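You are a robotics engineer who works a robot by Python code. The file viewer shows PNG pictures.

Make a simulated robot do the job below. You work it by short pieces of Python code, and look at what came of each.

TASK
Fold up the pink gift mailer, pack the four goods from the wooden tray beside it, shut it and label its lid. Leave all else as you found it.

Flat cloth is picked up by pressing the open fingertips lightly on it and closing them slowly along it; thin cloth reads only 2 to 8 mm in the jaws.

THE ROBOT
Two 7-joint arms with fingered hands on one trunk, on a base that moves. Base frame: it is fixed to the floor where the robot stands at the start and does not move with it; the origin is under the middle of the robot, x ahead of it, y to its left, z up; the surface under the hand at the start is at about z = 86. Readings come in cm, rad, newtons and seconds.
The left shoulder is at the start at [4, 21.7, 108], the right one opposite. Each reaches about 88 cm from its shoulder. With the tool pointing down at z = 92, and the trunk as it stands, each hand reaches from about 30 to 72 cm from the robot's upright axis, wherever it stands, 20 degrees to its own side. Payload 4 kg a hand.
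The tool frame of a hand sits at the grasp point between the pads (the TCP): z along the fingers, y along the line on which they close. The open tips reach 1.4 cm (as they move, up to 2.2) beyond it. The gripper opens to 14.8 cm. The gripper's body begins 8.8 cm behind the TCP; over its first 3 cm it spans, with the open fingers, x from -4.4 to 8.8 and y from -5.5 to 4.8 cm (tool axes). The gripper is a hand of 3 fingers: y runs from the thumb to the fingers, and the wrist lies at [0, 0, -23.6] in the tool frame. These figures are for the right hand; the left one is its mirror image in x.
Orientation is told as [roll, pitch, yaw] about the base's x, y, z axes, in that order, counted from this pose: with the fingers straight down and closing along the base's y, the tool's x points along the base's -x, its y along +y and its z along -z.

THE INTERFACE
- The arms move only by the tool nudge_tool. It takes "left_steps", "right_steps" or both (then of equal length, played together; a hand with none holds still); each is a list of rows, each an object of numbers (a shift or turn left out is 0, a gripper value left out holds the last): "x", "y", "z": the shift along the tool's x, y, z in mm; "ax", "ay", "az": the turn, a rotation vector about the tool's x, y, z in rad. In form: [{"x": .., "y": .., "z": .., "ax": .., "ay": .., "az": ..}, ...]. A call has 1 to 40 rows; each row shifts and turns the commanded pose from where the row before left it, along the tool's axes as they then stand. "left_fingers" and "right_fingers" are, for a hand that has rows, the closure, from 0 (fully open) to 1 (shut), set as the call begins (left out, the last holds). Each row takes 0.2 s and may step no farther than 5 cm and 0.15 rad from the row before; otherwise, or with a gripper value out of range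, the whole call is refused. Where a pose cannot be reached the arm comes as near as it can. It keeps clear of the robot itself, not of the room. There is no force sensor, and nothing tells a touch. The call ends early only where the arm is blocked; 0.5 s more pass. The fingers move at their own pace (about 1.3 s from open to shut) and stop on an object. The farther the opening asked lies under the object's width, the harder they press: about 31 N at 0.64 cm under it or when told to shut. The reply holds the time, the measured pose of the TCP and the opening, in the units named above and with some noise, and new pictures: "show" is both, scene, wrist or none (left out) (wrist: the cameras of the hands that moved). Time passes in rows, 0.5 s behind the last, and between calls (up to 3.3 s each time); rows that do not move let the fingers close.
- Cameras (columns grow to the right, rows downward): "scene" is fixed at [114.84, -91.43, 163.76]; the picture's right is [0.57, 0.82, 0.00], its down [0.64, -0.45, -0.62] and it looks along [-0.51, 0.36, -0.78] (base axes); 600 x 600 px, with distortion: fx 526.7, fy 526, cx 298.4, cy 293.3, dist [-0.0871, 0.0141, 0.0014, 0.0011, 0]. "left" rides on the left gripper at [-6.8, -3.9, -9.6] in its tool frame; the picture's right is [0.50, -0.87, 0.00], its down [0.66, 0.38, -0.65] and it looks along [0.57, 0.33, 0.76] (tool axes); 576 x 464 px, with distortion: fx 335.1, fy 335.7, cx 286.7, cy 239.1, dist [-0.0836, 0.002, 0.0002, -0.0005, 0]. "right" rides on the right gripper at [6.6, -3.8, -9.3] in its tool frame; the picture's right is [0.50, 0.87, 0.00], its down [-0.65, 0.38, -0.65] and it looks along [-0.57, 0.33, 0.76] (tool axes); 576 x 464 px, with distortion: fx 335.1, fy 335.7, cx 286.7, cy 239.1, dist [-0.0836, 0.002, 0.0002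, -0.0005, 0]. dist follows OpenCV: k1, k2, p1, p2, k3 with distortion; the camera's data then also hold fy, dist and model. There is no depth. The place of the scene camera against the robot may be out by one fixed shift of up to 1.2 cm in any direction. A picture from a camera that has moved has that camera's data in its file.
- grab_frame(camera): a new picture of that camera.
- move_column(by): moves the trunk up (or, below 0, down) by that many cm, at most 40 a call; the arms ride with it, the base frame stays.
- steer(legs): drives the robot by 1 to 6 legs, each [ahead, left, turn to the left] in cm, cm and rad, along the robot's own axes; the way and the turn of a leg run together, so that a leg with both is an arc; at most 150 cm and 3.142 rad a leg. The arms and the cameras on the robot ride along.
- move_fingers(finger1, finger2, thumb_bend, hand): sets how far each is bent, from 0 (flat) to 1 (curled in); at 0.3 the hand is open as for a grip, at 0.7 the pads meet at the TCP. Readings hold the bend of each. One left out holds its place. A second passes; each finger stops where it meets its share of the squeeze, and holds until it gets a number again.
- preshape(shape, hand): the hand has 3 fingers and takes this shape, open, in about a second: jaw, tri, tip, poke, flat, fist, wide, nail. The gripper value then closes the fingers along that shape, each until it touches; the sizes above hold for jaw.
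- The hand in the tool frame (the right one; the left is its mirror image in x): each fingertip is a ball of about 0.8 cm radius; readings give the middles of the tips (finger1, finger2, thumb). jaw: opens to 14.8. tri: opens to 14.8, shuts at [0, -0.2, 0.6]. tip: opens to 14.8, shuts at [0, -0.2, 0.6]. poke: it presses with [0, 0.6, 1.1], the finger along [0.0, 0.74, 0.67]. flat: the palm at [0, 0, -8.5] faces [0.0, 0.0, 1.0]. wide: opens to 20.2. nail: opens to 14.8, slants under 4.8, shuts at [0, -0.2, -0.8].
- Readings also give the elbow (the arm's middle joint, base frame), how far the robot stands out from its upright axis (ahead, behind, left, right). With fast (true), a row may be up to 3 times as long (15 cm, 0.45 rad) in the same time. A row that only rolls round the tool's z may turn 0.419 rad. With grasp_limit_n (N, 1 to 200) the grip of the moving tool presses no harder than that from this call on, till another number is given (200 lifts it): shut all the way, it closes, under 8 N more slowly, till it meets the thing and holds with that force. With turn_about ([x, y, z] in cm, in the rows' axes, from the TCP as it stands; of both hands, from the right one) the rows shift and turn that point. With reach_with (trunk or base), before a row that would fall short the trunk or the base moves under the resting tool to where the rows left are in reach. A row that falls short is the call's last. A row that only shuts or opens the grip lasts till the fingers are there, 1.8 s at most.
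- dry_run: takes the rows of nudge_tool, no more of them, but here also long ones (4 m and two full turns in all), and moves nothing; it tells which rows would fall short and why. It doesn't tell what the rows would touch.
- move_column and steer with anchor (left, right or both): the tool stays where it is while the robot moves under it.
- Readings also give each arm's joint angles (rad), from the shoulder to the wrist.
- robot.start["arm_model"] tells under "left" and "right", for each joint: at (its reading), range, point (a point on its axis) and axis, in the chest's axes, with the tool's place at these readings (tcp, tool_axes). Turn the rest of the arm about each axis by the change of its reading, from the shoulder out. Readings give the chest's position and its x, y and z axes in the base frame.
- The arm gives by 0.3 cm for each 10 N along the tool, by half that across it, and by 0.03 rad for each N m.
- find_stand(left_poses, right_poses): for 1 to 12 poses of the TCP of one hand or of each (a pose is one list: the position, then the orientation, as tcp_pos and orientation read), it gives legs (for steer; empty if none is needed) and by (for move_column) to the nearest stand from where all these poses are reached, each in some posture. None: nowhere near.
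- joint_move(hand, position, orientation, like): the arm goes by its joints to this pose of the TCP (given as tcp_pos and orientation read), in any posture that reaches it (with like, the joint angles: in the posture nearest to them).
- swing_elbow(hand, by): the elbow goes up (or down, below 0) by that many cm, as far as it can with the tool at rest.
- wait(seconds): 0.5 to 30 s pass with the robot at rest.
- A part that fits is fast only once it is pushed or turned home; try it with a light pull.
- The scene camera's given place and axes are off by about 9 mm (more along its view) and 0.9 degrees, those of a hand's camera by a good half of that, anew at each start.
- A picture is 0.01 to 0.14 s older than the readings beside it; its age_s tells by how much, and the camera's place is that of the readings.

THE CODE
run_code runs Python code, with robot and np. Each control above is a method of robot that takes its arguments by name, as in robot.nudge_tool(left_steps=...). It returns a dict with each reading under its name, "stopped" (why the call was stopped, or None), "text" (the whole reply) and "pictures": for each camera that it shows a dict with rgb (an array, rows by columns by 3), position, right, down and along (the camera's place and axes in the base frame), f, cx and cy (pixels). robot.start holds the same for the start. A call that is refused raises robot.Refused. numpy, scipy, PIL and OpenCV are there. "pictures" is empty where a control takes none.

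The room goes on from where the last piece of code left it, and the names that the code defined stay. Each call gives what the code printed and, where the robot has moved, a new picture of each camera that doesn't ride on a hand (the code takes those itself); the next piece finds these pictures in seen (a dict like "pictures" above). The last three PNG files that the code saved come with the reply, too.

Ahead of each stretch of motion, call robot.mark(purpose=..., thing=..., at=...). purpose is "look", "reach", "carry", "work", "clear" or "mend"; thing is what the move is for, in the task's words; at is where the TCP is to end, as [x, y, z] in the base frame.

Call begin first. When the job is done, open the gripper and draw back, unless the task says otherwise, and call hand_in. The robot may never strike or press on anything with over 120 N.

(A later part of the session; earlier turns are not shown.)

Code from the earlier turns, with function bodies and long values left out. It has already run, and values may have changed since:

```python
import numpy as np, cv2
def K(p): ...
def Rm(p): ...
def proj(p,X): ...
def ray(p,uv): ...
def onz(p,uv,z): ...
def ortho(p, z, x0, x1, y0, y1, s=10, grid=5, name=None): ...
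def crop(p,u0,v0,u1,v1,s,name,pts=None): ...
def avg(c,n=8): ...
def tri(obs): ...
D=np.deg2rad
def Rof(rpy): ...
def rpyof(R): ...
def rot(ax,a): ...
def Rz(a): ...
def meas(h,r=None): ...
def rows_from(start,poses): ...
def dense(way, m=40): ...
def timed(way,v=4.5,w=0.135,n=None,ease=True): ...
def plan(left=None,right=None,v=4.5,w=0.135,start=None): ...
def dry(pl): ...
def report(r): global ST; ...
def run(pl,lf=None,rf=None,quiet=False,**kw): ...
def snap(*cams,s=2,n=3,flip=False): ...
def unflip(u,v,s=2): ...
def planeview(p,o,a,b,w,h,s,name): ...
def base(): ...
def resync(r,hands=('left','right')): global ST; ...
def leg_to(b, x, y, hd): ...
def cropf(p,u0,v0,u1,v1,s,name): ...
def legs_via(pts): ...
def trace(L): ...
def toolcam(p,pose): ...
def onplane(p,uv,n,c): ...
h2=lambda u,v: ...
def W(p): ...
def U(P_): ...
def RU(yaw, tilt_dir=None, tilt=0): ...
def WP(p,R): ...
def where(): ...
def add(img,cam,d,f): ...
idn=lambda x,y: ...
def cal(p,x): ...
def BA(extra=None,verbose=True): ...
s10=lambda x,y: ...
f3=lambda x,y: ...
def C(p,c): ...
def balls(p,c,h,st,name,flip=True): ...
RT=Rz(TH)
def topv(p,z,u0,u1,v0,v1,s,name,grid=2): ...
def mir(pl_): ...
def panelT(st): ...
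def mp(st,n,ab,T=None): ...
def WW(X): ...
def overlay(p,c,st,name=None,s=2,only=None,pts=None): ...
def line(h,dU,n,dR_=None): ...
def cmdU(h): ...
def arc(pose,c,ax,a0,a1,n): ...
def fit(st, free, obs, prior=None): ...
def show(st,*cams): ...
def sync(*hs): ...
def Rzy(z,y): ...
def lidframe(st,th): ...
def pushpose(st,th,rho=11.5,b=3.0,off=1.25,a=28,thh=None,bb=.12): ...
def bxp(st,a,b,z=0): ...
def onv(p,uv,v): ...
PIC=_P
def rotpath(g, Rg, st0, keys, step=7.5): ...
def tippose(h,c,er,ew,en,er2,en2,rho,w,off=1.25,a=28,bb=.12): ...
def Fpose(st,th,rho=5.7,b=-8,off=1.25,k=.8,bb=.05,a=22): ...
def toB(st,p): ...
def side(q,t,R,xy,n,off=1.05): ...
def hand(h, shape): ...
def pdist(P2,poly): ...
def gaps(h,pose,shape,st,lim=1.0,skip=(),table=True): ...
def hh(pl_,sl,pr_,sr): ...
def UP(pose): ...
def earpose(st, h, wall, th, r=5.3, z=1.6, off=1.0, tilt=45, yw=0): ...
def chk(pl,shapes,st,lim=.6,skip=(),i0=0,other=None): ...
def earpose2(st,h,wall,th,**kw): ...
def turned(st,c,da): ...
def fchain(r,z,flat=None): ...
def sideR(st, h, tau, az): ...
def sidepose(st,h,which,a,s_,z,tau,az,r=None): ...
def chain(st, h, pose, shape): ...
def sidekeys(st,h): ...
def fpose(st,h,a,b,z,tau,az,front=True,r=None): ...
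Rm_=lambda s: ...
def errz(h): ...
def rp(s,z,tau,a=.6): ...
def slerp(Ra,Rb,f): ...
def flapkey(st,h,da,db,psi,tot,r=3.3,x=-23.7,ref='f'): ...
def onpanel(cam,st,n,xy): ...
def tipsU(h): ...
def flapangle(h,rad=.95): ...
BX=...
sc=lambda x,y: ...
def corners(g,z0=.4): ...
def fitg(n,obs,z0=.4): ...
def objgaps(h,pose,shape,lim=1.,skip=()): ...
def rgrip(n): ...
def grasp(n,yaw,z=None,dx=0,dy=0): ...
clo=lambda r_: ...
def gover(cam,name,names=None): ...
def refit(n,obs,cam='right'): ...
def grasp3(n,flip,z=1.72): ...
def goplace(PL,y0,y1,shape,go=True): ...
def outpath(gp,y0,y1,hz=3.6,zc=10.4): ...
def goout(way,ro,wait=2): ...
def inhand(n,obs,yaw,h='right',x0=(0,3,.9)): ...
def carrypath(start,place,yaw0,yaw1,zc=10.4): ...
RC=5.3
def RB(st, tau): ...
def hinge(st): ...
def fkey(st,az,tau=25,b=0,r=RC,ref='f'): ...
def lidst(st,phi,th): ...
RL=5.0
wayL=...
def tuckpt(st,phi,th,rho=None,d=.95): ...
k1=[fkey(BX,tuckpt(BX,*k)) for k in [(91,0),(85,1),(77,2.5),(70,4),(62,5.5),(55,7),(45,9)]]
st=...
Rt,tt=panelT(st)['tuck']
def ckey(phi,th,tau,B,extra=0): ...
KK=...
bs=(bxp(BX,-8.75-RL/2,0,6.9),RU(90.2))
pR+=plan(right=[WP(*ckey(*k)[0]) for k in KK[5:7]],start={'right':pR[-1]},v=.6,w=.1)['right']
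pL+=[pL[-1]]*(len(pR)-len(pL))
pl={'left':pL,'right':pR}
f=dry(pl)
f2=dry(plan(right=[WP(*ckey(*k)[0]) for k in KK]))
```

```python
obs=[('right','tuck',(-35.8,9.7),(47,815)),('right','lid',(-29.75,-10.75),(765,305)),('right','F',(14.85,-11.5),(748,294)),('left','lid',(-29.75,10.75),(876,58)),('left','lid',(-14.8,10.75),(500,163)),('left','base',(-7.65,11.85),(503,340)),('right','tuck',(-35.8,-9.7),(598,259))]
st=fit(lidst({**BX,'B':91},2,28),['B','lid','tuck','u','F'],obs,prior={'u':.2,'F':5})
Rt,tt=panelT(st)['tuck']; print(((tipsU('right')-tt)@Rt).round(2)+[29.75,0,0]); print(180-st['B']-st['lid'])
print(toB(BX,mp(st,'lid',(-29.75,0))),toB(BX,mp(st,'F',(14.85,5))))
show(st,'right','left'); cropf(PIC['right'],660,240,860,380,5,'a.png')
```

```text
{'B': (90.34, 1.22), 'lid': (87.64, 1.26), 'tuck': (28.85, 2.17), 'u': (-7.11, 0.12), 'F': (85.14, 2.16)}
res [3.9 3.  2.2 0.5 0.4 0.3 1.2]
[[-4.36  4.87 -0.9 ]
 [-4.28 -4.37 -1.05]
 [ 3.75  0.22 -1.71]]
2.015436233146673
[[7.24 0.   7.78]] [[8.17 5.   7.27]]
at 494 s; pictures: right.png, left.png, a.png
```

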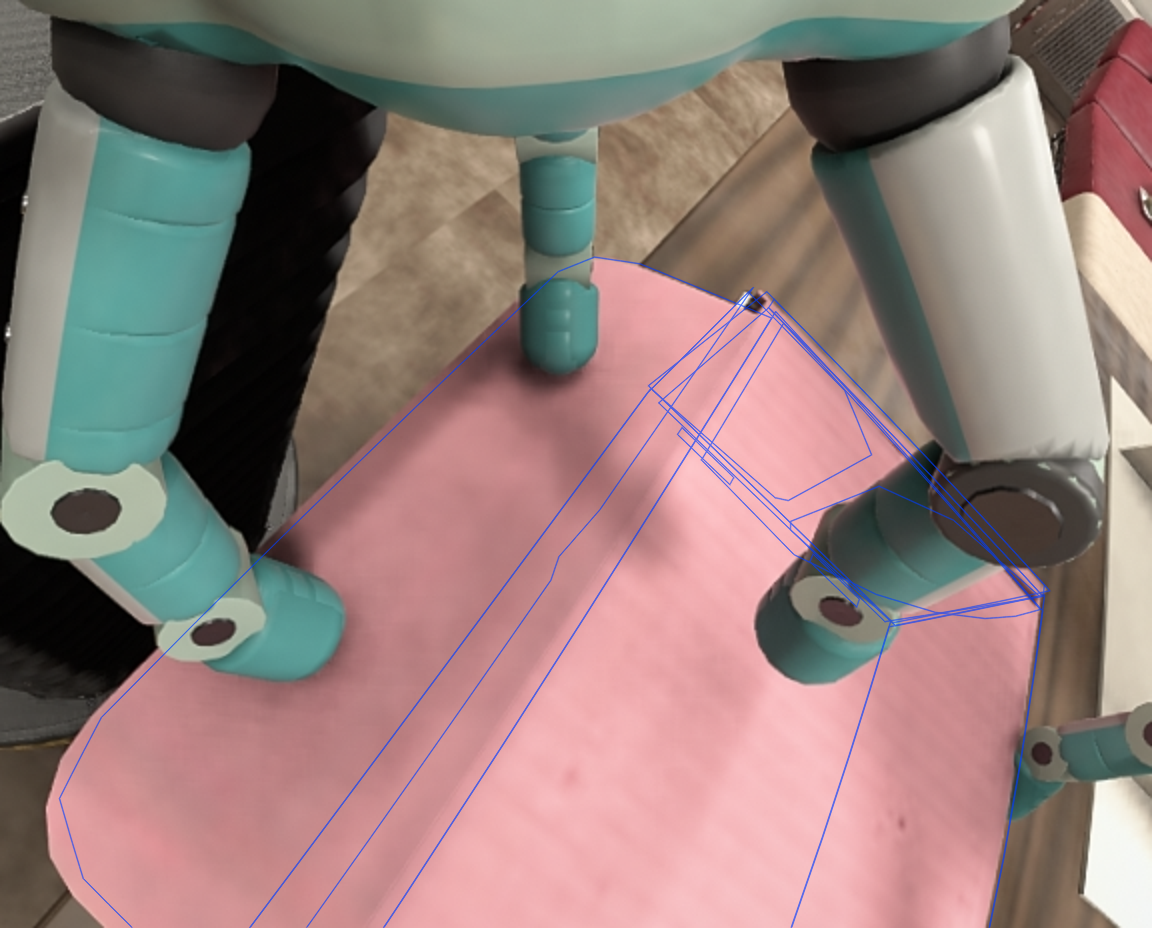

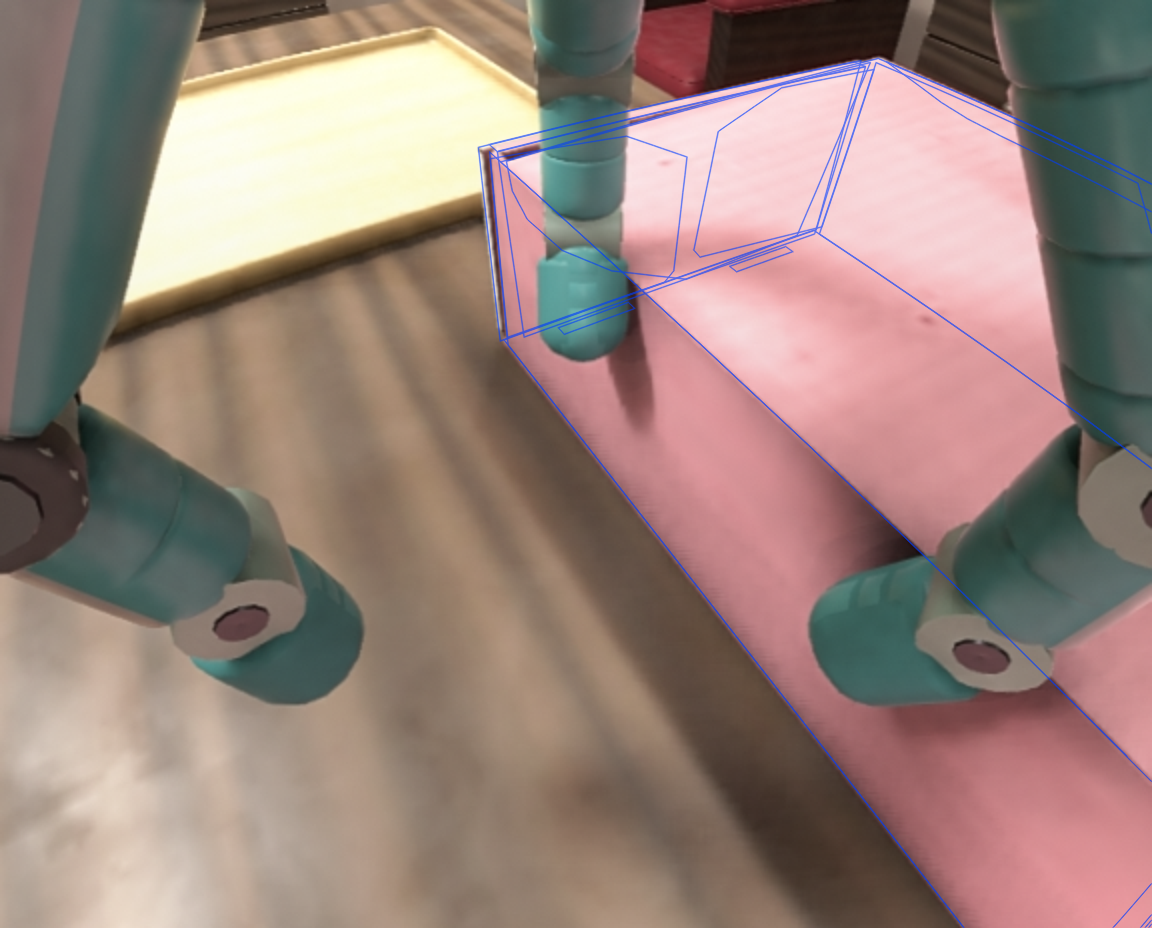

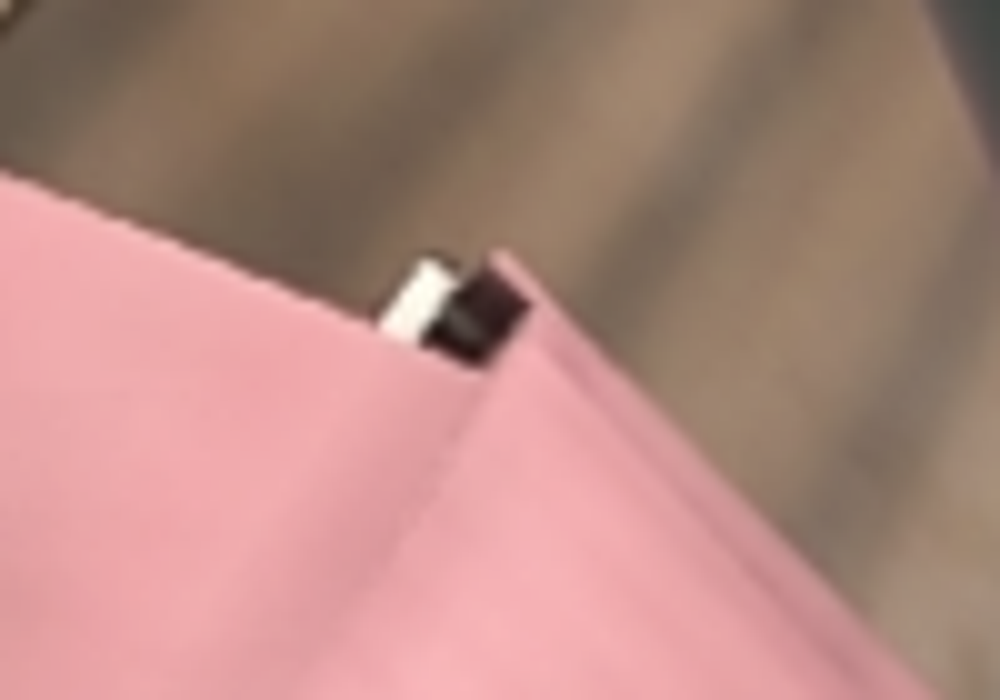

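```python
BX['u']=-7.15
OFFR=RT@np.array([.3,0,-.1])
def cw(k): p,R=WP(*ckey(*k)[0]); return p+OFFR,R
pl=plan(right=[cw(k) for k in [(4,42,33,90,.05),(6.5,52,34,89.5,.1),(10.5,62,35,89,.15),(17,75,37,88.5,.2)]],v=.5,w=.06); print(len(pl['right']))
r=run(pl); print(toB(BX,tipsU('right')).round(2),toB(BX,tipsU('left')).round(2))
snap('right','left','scene',flip=True); show(lidst({**BX,'B':89},17,75),'right','left','scene')
```

```text
8
left pos [ 69.76 -40.4   93.01] err [ 0.08  0.07 -0.03] rot err [-0.001, -0.001, 0.002] gap 8.5 bend [0.47, 0.47, 0.47] q [1.998, 0.068, -2.039, 1.262, -1.487, 1.58, 0.553]
right pos [ 88.09 -42.11  96.71] err [ 0.16 -0.01  0.02] rot err [-0.003, -0.007, 0.001] gap 9.0 bend [0.46, 0.46, 0.46] q [2.269, 0.068, -1.812, 2.443, -2.213, 1.646, 1.888]
t 497.5 stopped: None ["right joints allow a turn about the tool's z of: [1.745, -4.363]"]
[[ 9.11  4.54  8.44]
 [ 9.13 -4.58  8.54]
 [ 2.59  0.01 13.27]] [[ -8.49  -4.32   6.29]
 [ -8.61   4.51   6.3 ]
 [-16.13   0.02   6.31]]
at 497 s; pictures: scene, right.png, left.png, scene.png
```

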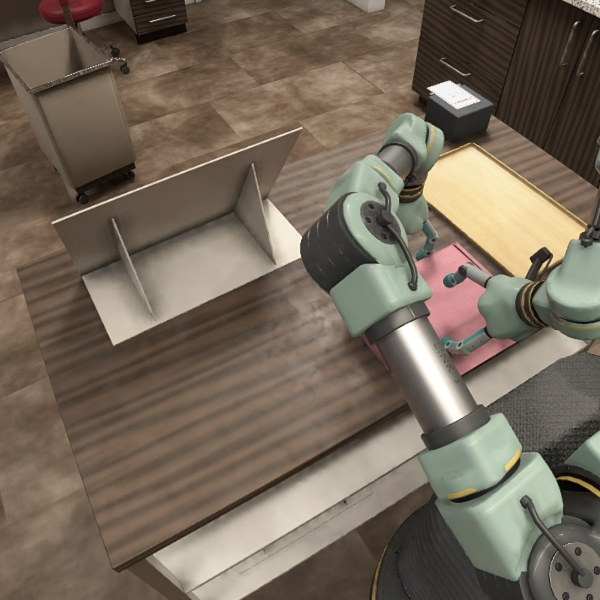

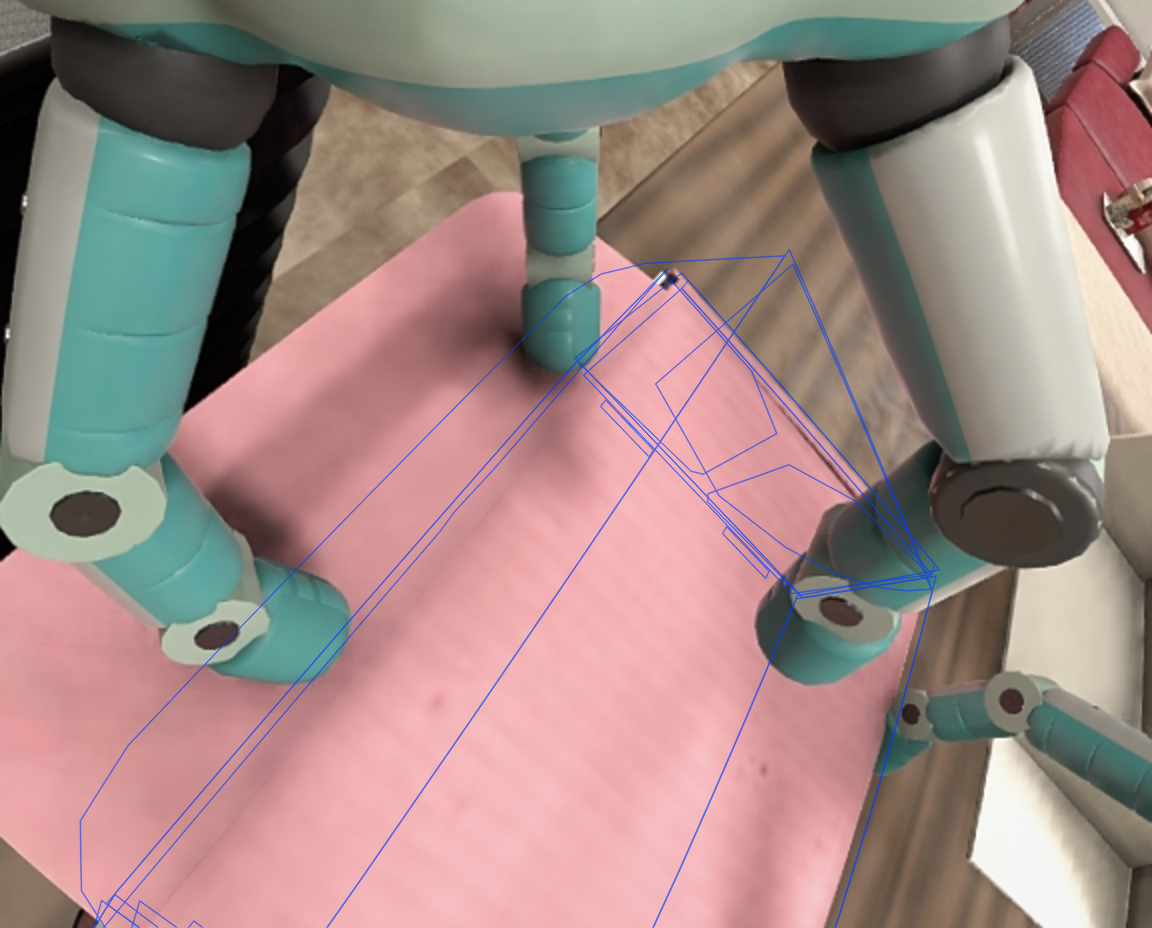

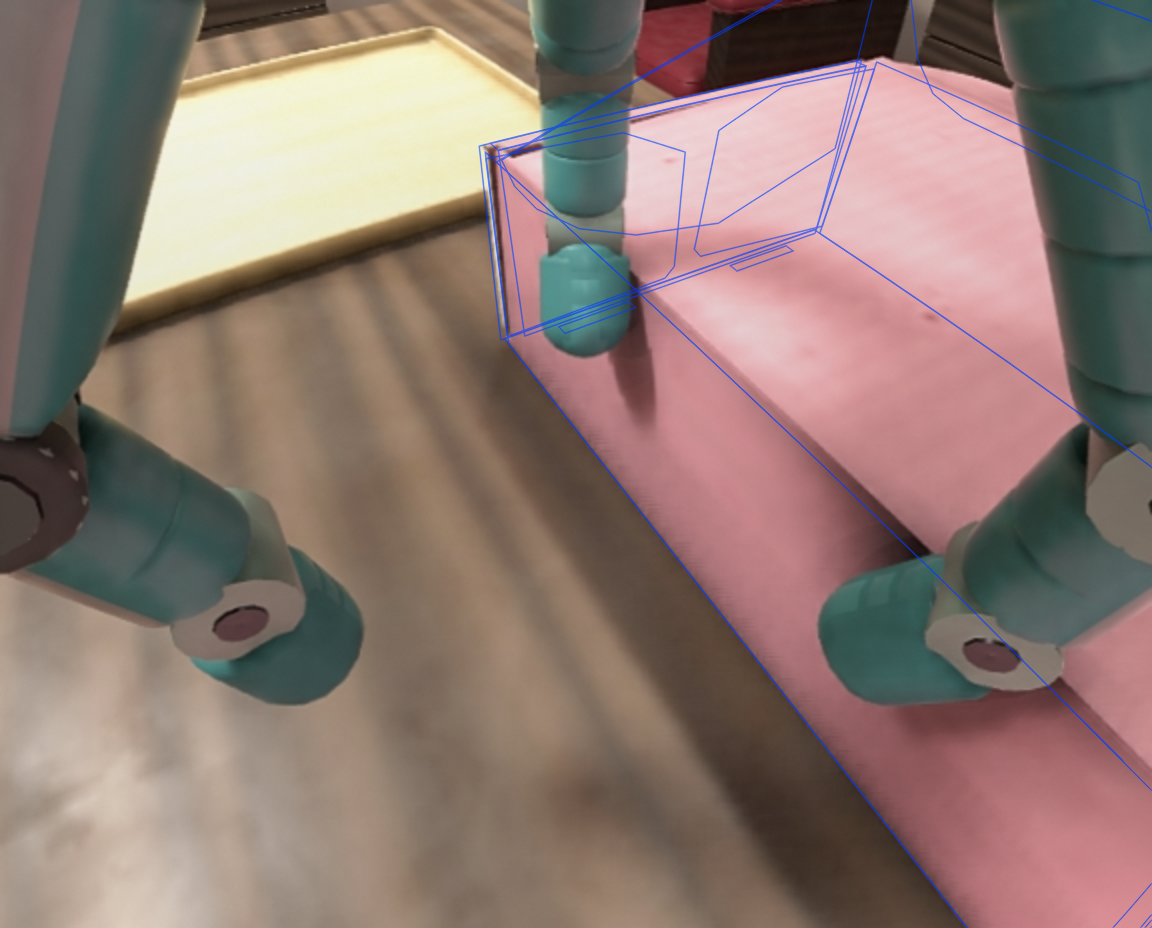

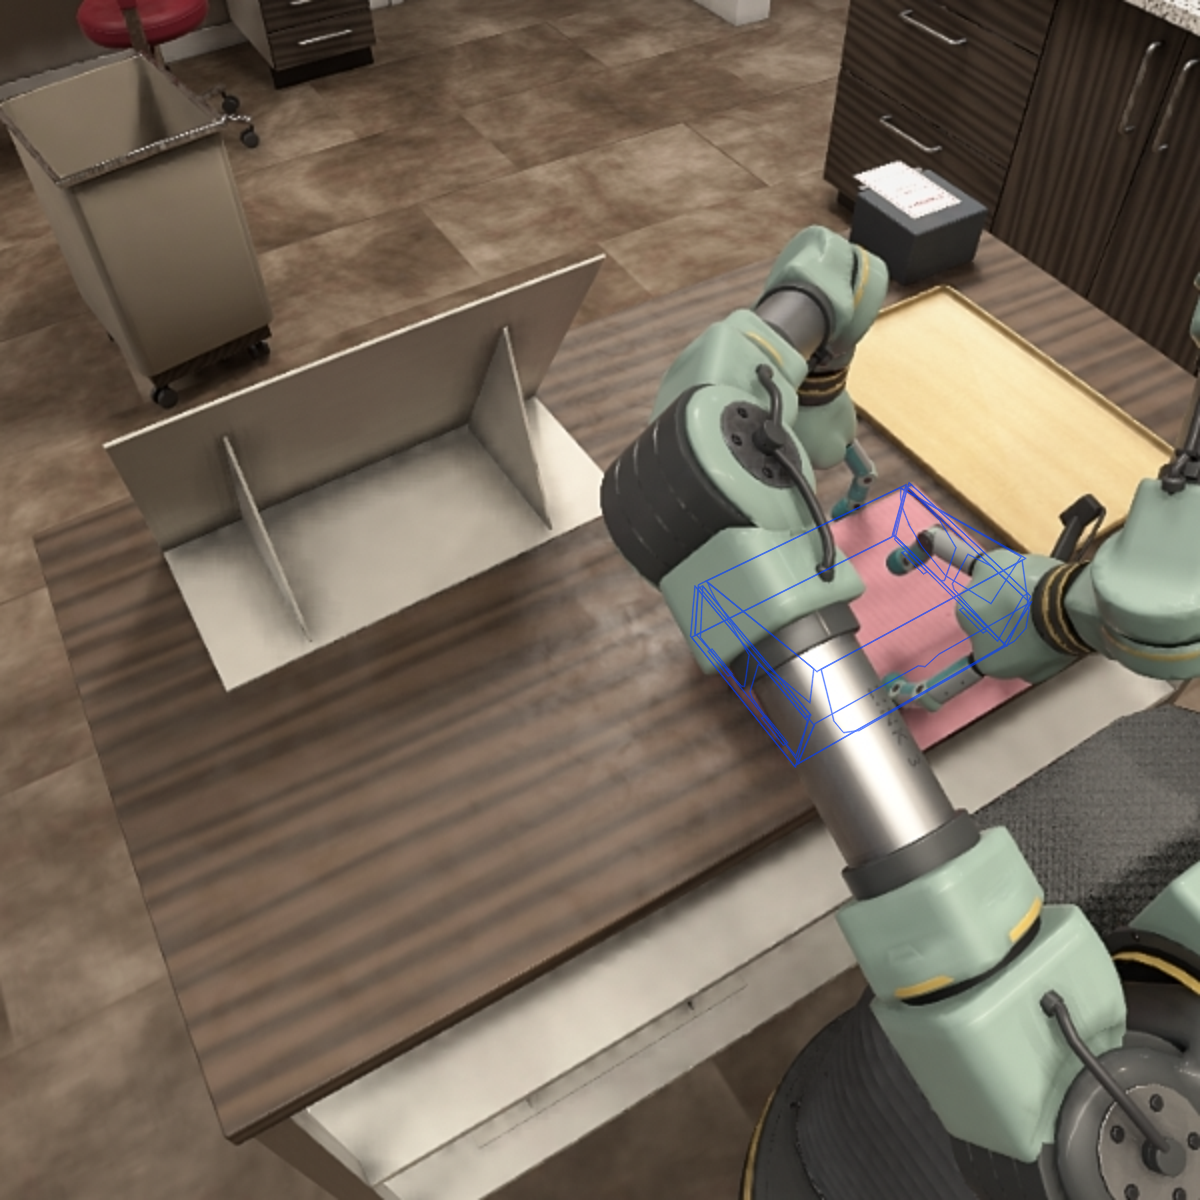

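```python
RC=6.5
def onedge(th,Dd=15.38):
    c=np.cos(D(th)); d=-14.95*c+np.sqrt((14.95*c)**2+Dd**2-14.95**2); return np.rad2deg(np.arcsin(d*np.sin(D(th))/Dd))+.4
def ck2(phi,th,tau,B=89.7,rho0=5.95,dd=.9):
    rho=rho0-.0166*((th-phi)-11-(tau-30)); q=tuckpt({**BX,'B':B},phi,th,rho,dd)
    return fkey(BX,q,tau,r=RC),rho,q
def cw2(*k,**kw): p,R=WP(*ck2(*k,**kw)[0]); return p+OFFR,R
K2=[(onedge(t),t,ta) for t,ta in [(12,30),(22,30),(33,31),(45,32),(57,34),(68,35),(78,37)]]+[(12,85,37),(17,91,37),(22.5,96,37),(27,101,37),(28.5,107,37)]
for k in K2:
    ps,rho,q=ck2(*k); s=lidst({**BX,'B':89.7,'F':90},k[0],k[1]); print(np.round(k,1),round(rho,2),q.round(2),toB(BX,mp(s,'tuck',(-36.35,0)))[0].round(1),{kk:v for kk,v in gaps('right',ps,(RC,)*3,s,.8).items() if kk[0]!='tuck'})
pre=[WP(*fkey(BX,q,ta,r=RC)) for q,ta in [((9.8,9.6),36),((11.6,10.0),33),((13.0,9.0),31)]]
pre=[(p+OFFR,R) for p,R in pre]
a=plan(right=pre+[cw2(*K2[0])],v=1.1,w=.08)['right']; a+=plan(right=[cw2(*k) for k in K2[1:4]],start={'right':a[-1]},v=.7)['right']
f=dry({'right':a+[cw2(*k) for k in K2[4:]]})
if f['text'].startswith('every'):
    robot.mark(purpose='mend',thing='tuck flap of the lid',at=[float(x) for x in a[-1][0]])
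    r=run({'right':a},rf=clo(RC)); print(toB(BX,tipsU('right')).round(2),toB(BX,tipsU('left')).round(2))
    snap('right','left',flip=True); show(lidst({**BX,'B':90,'F':89},*K2[3][:2]),'right','left')
```

```text
[ 0.7 12.  30. ] 5.95 [13.27  7.16] [13.7  0.   6.2] {}
[ 1. 22. 30.] 5.78 [12.98  6.29] [13.4 -0.   5.2] {}
[ 1.4 33.  31. ] 5.63 [12.52  5.45] [12.9 -0.   4.2] {}
[ 2. 45. 32.] 5.45 [11.85  4.71] [12.1  0.   3.3] {}
[ 2.8 57.  34. ] 5.3 [11.07  4.21] [11.1  0.   2.6] {('lid', 'thtip'): 0.78}
[ 4.1 68.  35. ] 5.15 [10.3   4.08] [10.1  0.   2.4] {('lid', 'thtip'): 0.6}
[ 6.4 78.  37. ] 5.06 [9.62 4.41] [ 9.3 -0.   2.7] {}
[12 85 37] 5.04 [9.27 5.8 ] [ 8.9 -0.   4. ] {('F', 'f1tip'): 0.51, ('F', 'f2tip'): 0.51}
[17 91 37] 5.02 [8.86 7.04] [ 8.4 -0.   5.3] {('F', 'f1dist'): 0.53, ('F', 'f1tip'): 0.1, ('F', 'f2dist'): 0.53, ('F', 'f2tip'): 0.1}
[22.5 96.  37. ] 5.03 [8.42 8.41] [8.  0.  6.6] {('F', 'f1tip'): 0.24, ('F', 'f2tip'): 0.24}
[ 27 101  37] 5.02 [7.88 9.46] [7.5 0.  7.7] {}
[ 28.5 107.   37. ] 4.95 [7.32 9.72] [ 6.8 -0.   7.9] {}
every row is in reach
right fingertips at the last pose, as now bent (base frame): [[88.0, -37.5, 96.1], [87.2, -46.7, 96.1], [81.2, -41.5, 100.9]]
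left pos [ 69.78 -40.41  93.01] err [ 0.1   0.06 -0.03] rot err [-0.001, 0.0, 0.003] gap 8.41 bend [0.47, 0.47, 0.47] q [1.997, 0.068, -2.039, 1.258, -1.487, 1.58, 0.552]
right pos [ 90.24 -42.4   93.15] err [ 0.33 -0.12  0.17] rot err [-0.002, -0.01, 0.004] gap 11.43 bend [0.39, 0.39, 0.39] q [2.19, 0.033, -1.833, 2.466, -2.218, 1.623, 1.955]
t 500.7 stopped: None ["right joints allow a turn about the tool's z of: [1.745, -3.84]"]
[[12.07  5.6   4.66]
 [11.91 -5.73  4.78]
 [ 3.62 -0.12  9.86]] [[ -8.56  -4.17   6.28]
 [ -8.6    4.51   6.3 ]
 [-16.11   0.01   6.31]]
at 501 s; pictures: scene, right.png, left.png
```

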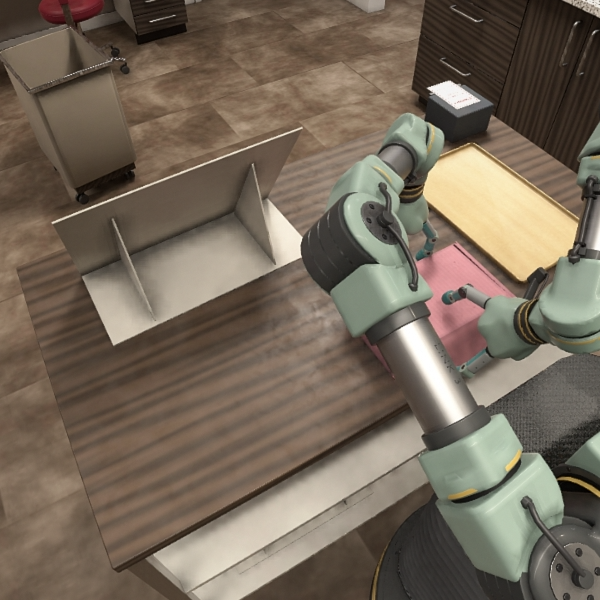

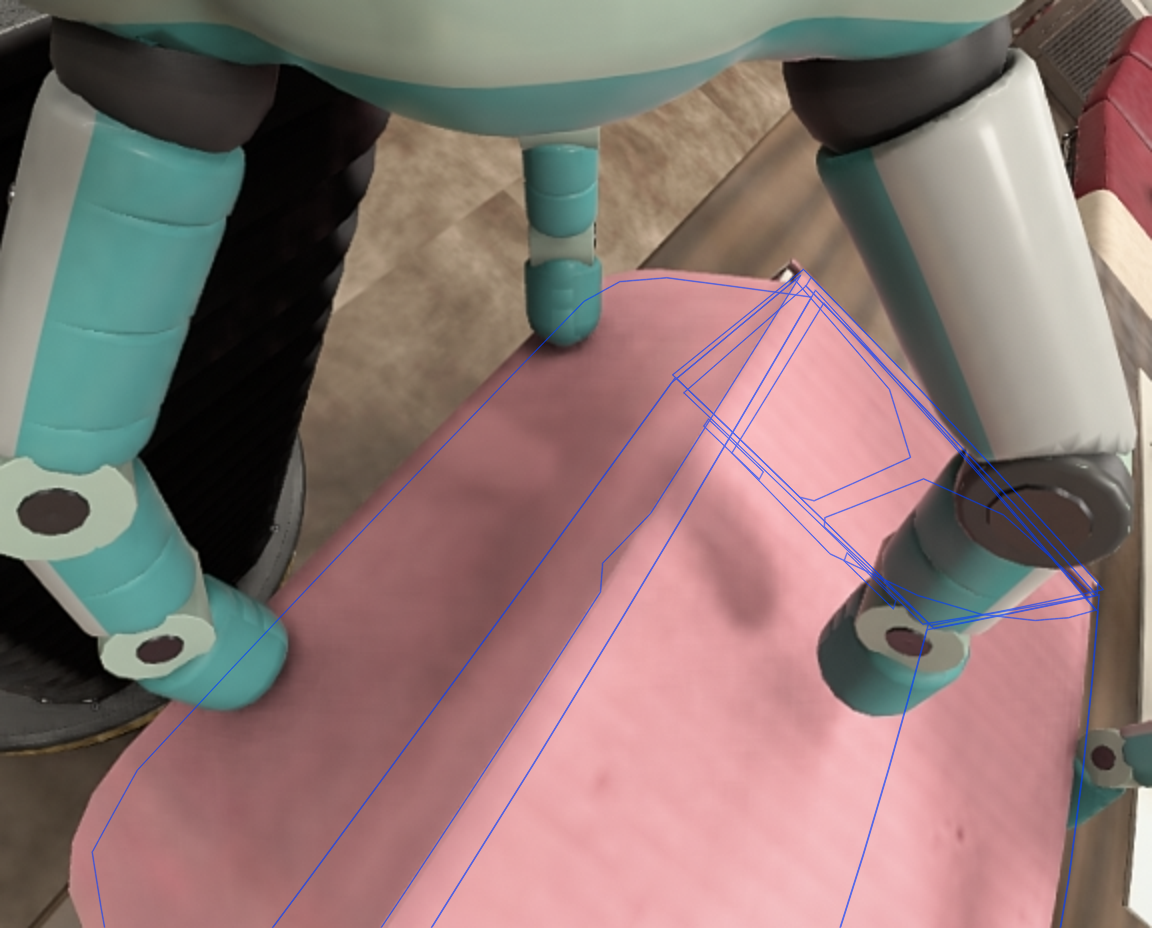

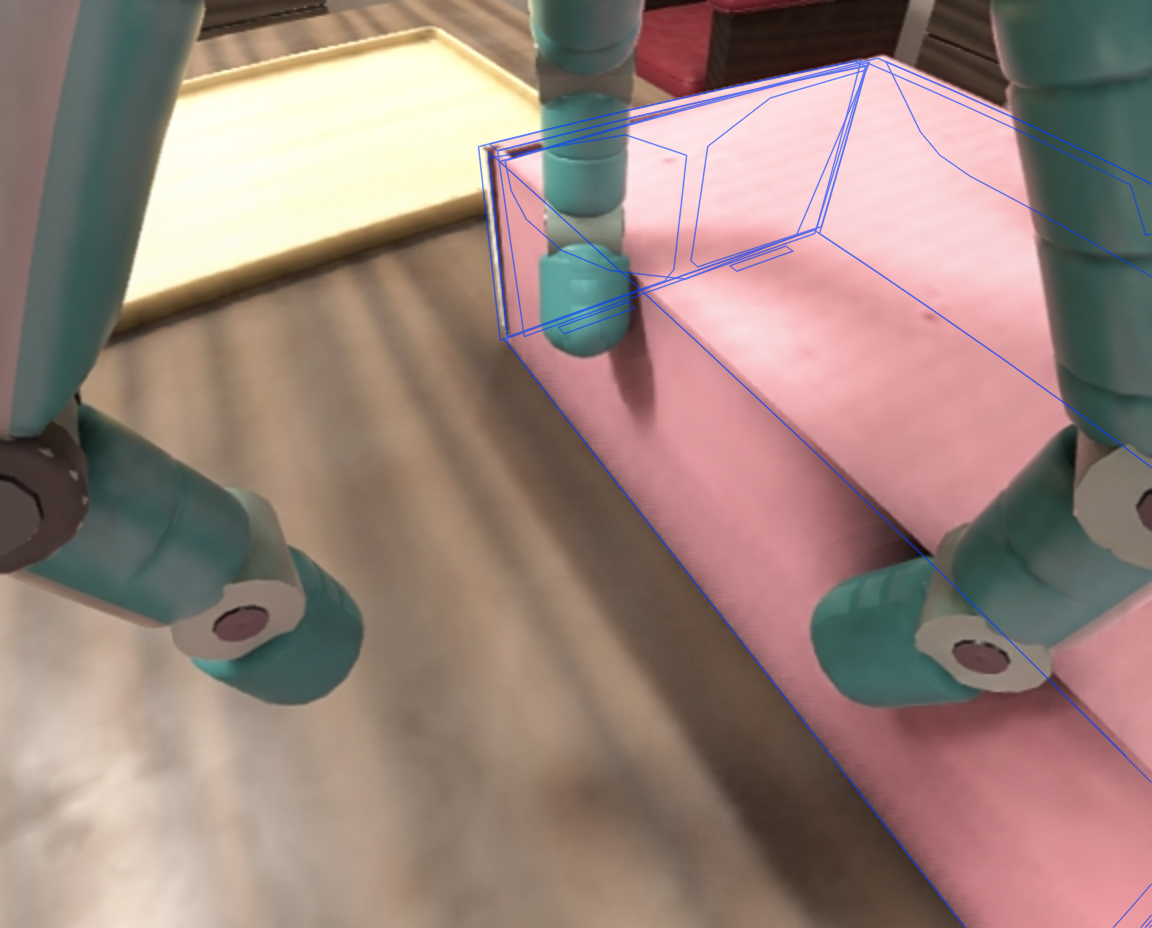

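```python
robot.mark(purpose='work',thing='tuck flap of the lid',at=[float(x) for x in cw2(*K2[-1])[0]])
pl=plan(right=[cw2(*k) for k in K2[4:7]],v=.45,w=.06)
r=run(pl); print(toB(BX,tipsU('right')).round(2),toB(BX,tipsU('left')).round(2))
snap('right','left',flip=True); show(lidst({**BX,'B':89.7,'F':90},*K2[6][:2]),'right','left')
```

```text
left pos [ 69.31 -40.39  93.1 ] err [-0.37  0.08  0.06] rot err [0.0, 0.005, 0.003] gap 8.23 bend [0.48, 0.48, 0.47] q [1.997, 0.066, -2.04, 1.248, -1.489, 1.583, 0.545]
right pos [ 88.49 -42.27  92.89] err [ 0.6  -0.17  0.  ] rot err [-0.0, -0.016, 0.003] gap 11.64 bend [0.38, 0.38, 0.38] q [2.197, 0.003, -1.892, 2.47, -2.327, 1.651, 1.997]
t 502.7 stopped: None ["right joints allow a turn about the tool's z of: [1.571, -2.793]"]
[[10.17  5.55  4.31]
 [10.44 -5.76  4.18]
 [ 2.12 -0.15 10.06]] [[ -9.4   -4.37   6.37]
 [ -9.42   4.45   6.29]
 [-16.58  -0.01   6.43]]
at 503 s; pictures: scene, right.png, left.png
```

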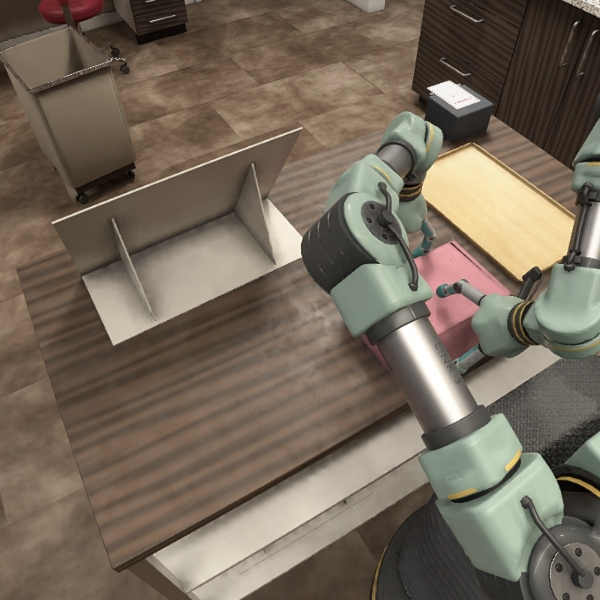

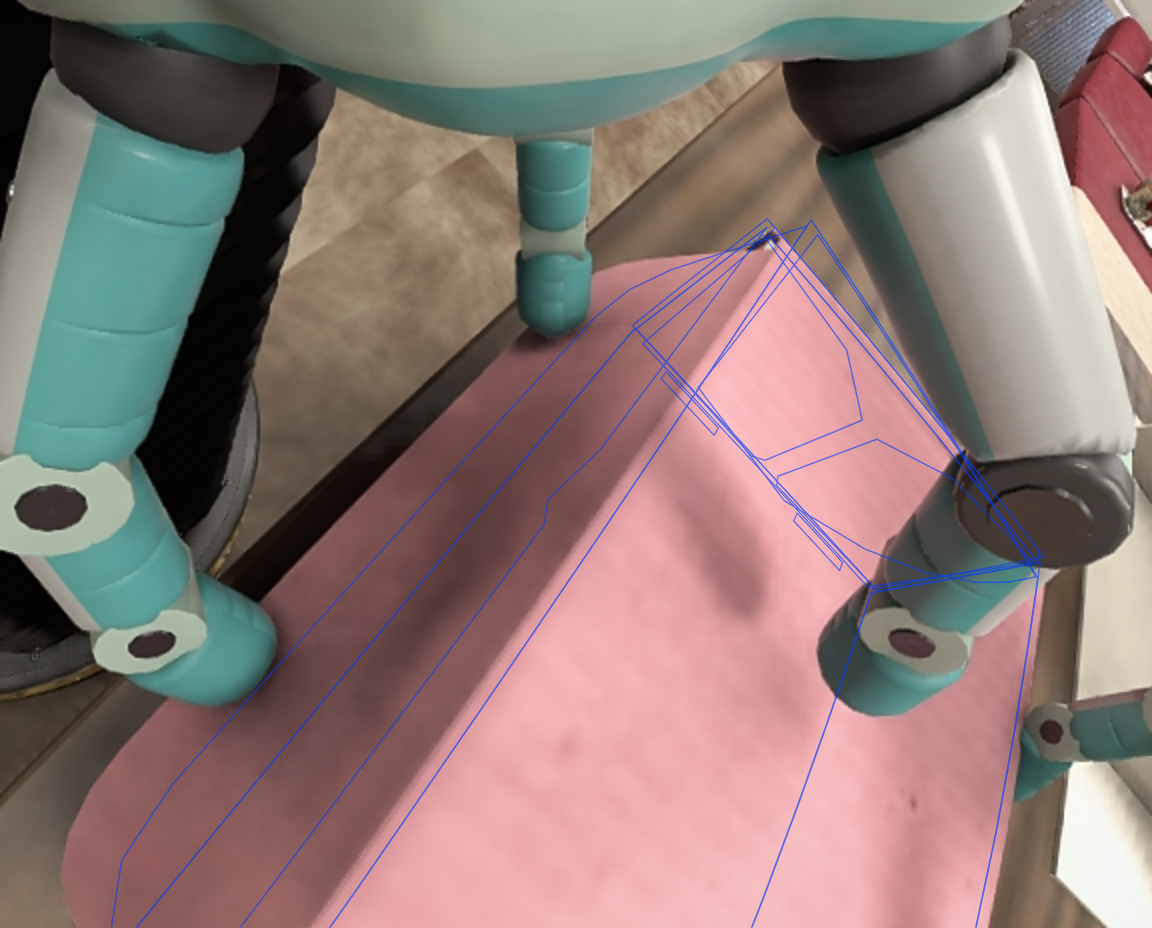

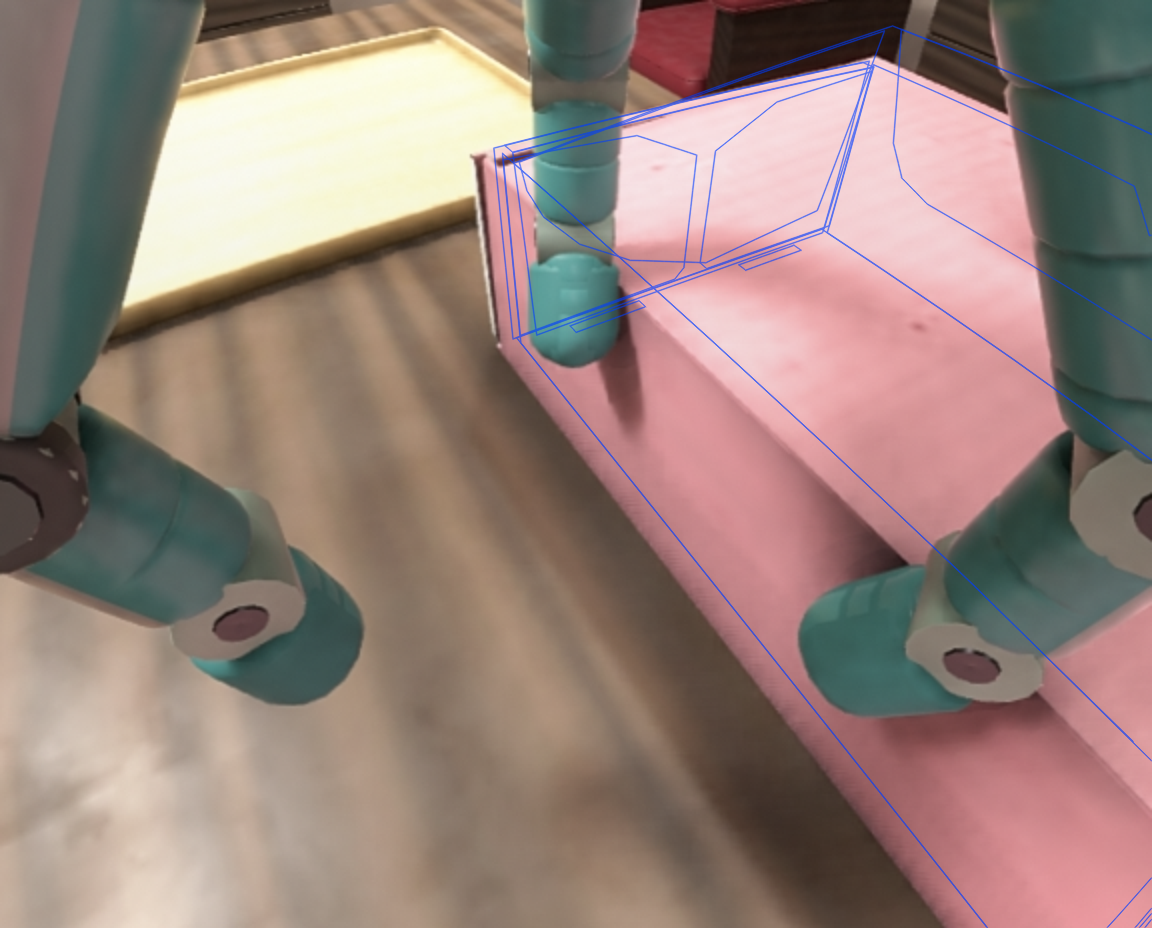

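```python
def cq(a,z,tau=37): return WP(*fkey(BX,(a,z),tau,r=RC))
pl=plan(right=[cq(9.2,4.9),cq(8.85,5.8),cq(8.4,7.0)],v=.5); 
r=run(pl); print(toB(BX,tipsU('right')).round(2),toB(BX,tipsU('left')).round(2))
snap('right','left',flip=True); show(lidst({**BX,'u':BX['u']+.4,'B':89.7,'F':90},16,88),'right','left')
```

```text
left pos [ 69.34 -40.4   93.03] err [-0.34  0.07 -0.01] rot err [0.001, 0.006, 0.004] gap 8.46 bend [0.47, 0.47, 0.47] q [1.998, 0.066, -2.04, 1.248, -1.491, 1.581, 0.546]
right pos [ 87.51 -42.23  95.45] err [ 0.54 -0.22 -0.12] rot err [-0.001, -0.017, 0.007] gap 11.19 bend [0.4, 0.4, 0.39] q [2.244, 0.066, -1.847, 2.433, -2.244, 1.627, 1.892]
t 504.8 stopped: None ["right joints allow a turn about the tool's z of: [1.745, -3.84]"]
[[ 8.9   5.3   6.99]
 [ 8.94 -5.65  7.11]
 [ 1.14 -0.21 12.62]] [[ -8.91  -4.34   6.19]
 [ -8.91   4.34   6.25]
 [-16.55  -0.02   6.36]]
at 505 s; pictures: scene, right.png, left.png
```

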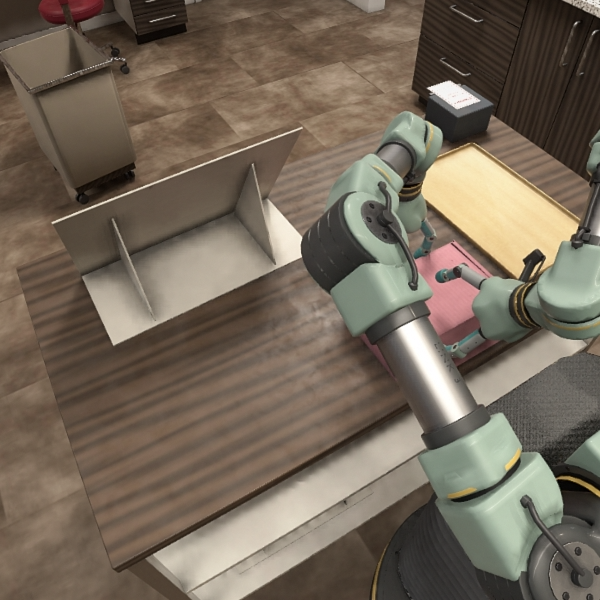

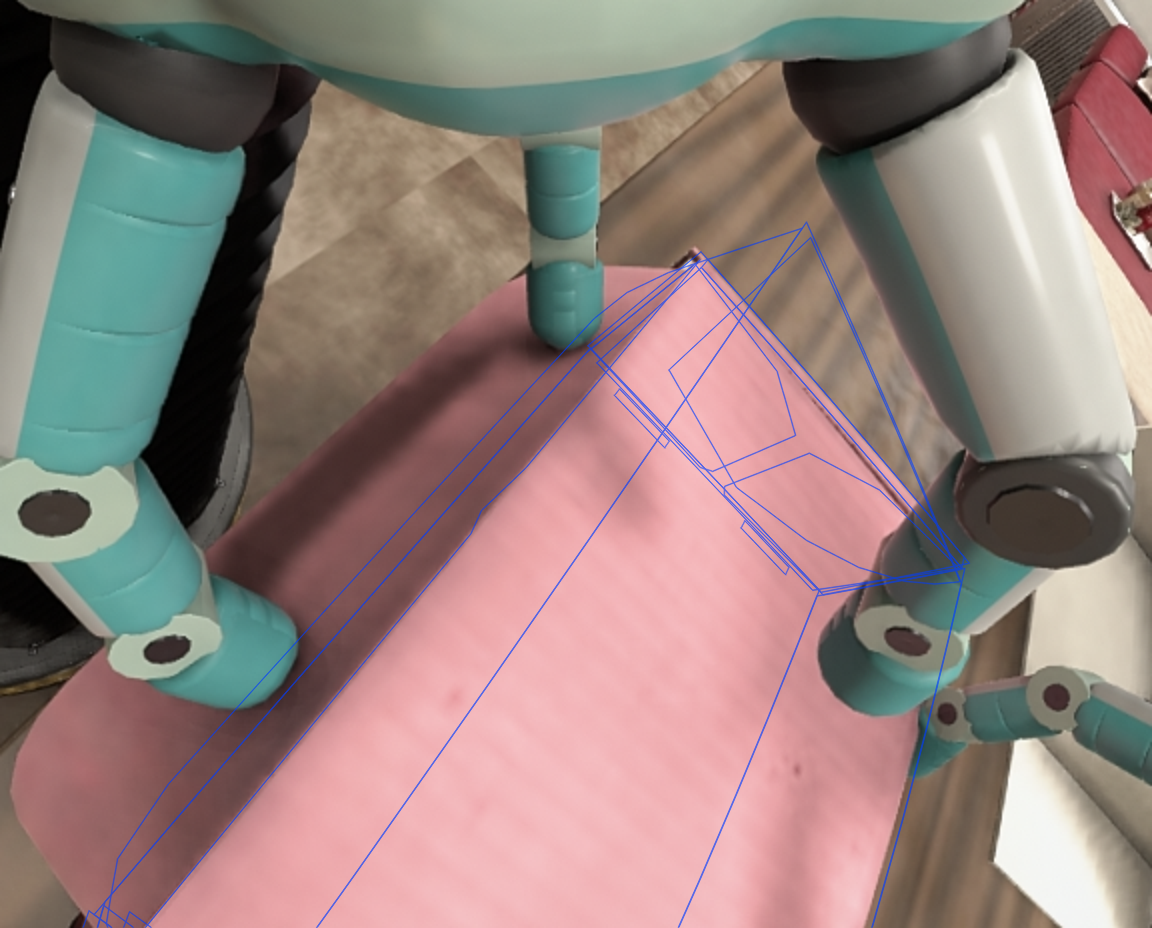

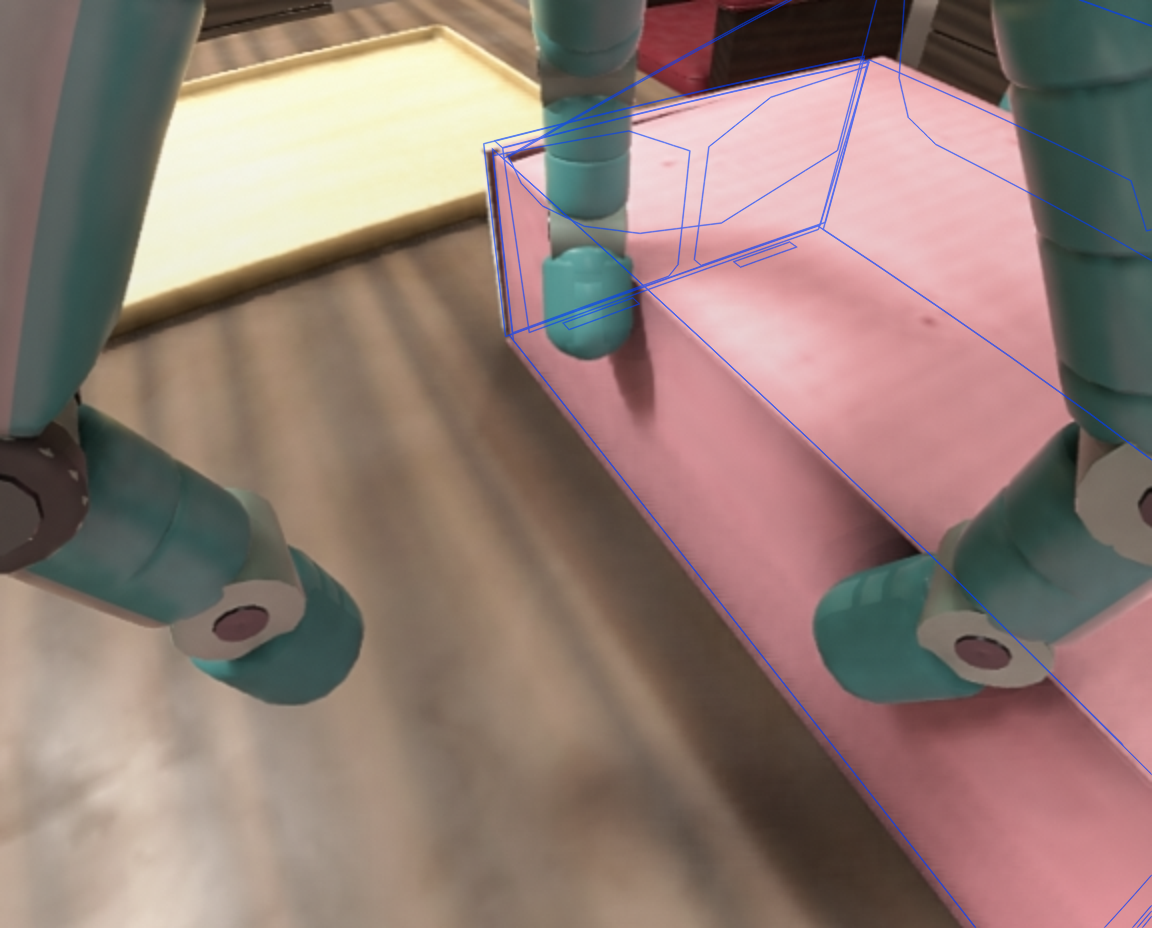

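```python
def rel():
    R_=toB(BX,tipsU('right'))[:2].mean(0); L_=toB(BX,tipsU('left'))[:2].mean(0); sh=L_[0]+8.6
    print('right tips',R_.round(2),'box shift',round(sh,2),'relative',(round(R_[0]-sh,2),round(R_[2],2))); return R_,sh
a=plan(right=[cq(9.7,6.7),cq(11.0,5.6),cq(11.1,4.55)],v=.9)['right']
a+=plan(right=[cq(10.2,4.15),cq(9.2,4.05),cq(8.2,4.3)],start={'right':a[-1]},v=.5)['right']
f=dry({'right':a+[cq(7.4,4.9),cq(6.8,7),cq(5.4,9.6)]})
if f['text'].startswith('every'):
    robot.mark(purpose='mend',thing='tuck flap of the lid',at=[float(x) for x in a[-1][0]])
    r=run({'right':a}); R_,sh=rel()
    snap('right','left',flip=True); show(lidst({**BX,'u':BX['u']-sh,'B':89.7,'F':90},4.8,72),'right','left')
```

```text
every row is in reach
right fingertips at the last pose, as now bent (base frame): [[86.8, -36.5, 95.7], [85.8, -47.5, 95.8], [78.6, -41.3, 101.6]]
left pos [ 69.17 -40.5   93.21] err [-0.51 -0.03  0.17] rot err [0.004, 0.007, 0.005] gap 8.22 bend [0.49, 0.48, 0.47] q [1.997, 0.066, -2.04, 1.239, -1.491, 1.583, 0.538]
right pos [ 87.64 -42.06  92.85] err [ 0.87 -0.06 -0.02] rot err [-0.001, -0.032, 0.009] gap 11.86 bend [0.37, 0.37, 0.38] q [2.196, 0.031, -1.904, 2.447, -2.311, 1.62, 1.955]
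t 508.2 stopped: None ["right joints allow a turn about the tool's z of: [1.571, -2.793]"]
right tips [ 9.54 -0.06  4.1 ] box shift -1.08 relative (np.float64(10.63), np.float64(4.1))
at 508 s; pictures: scene, right.png, left.png
```

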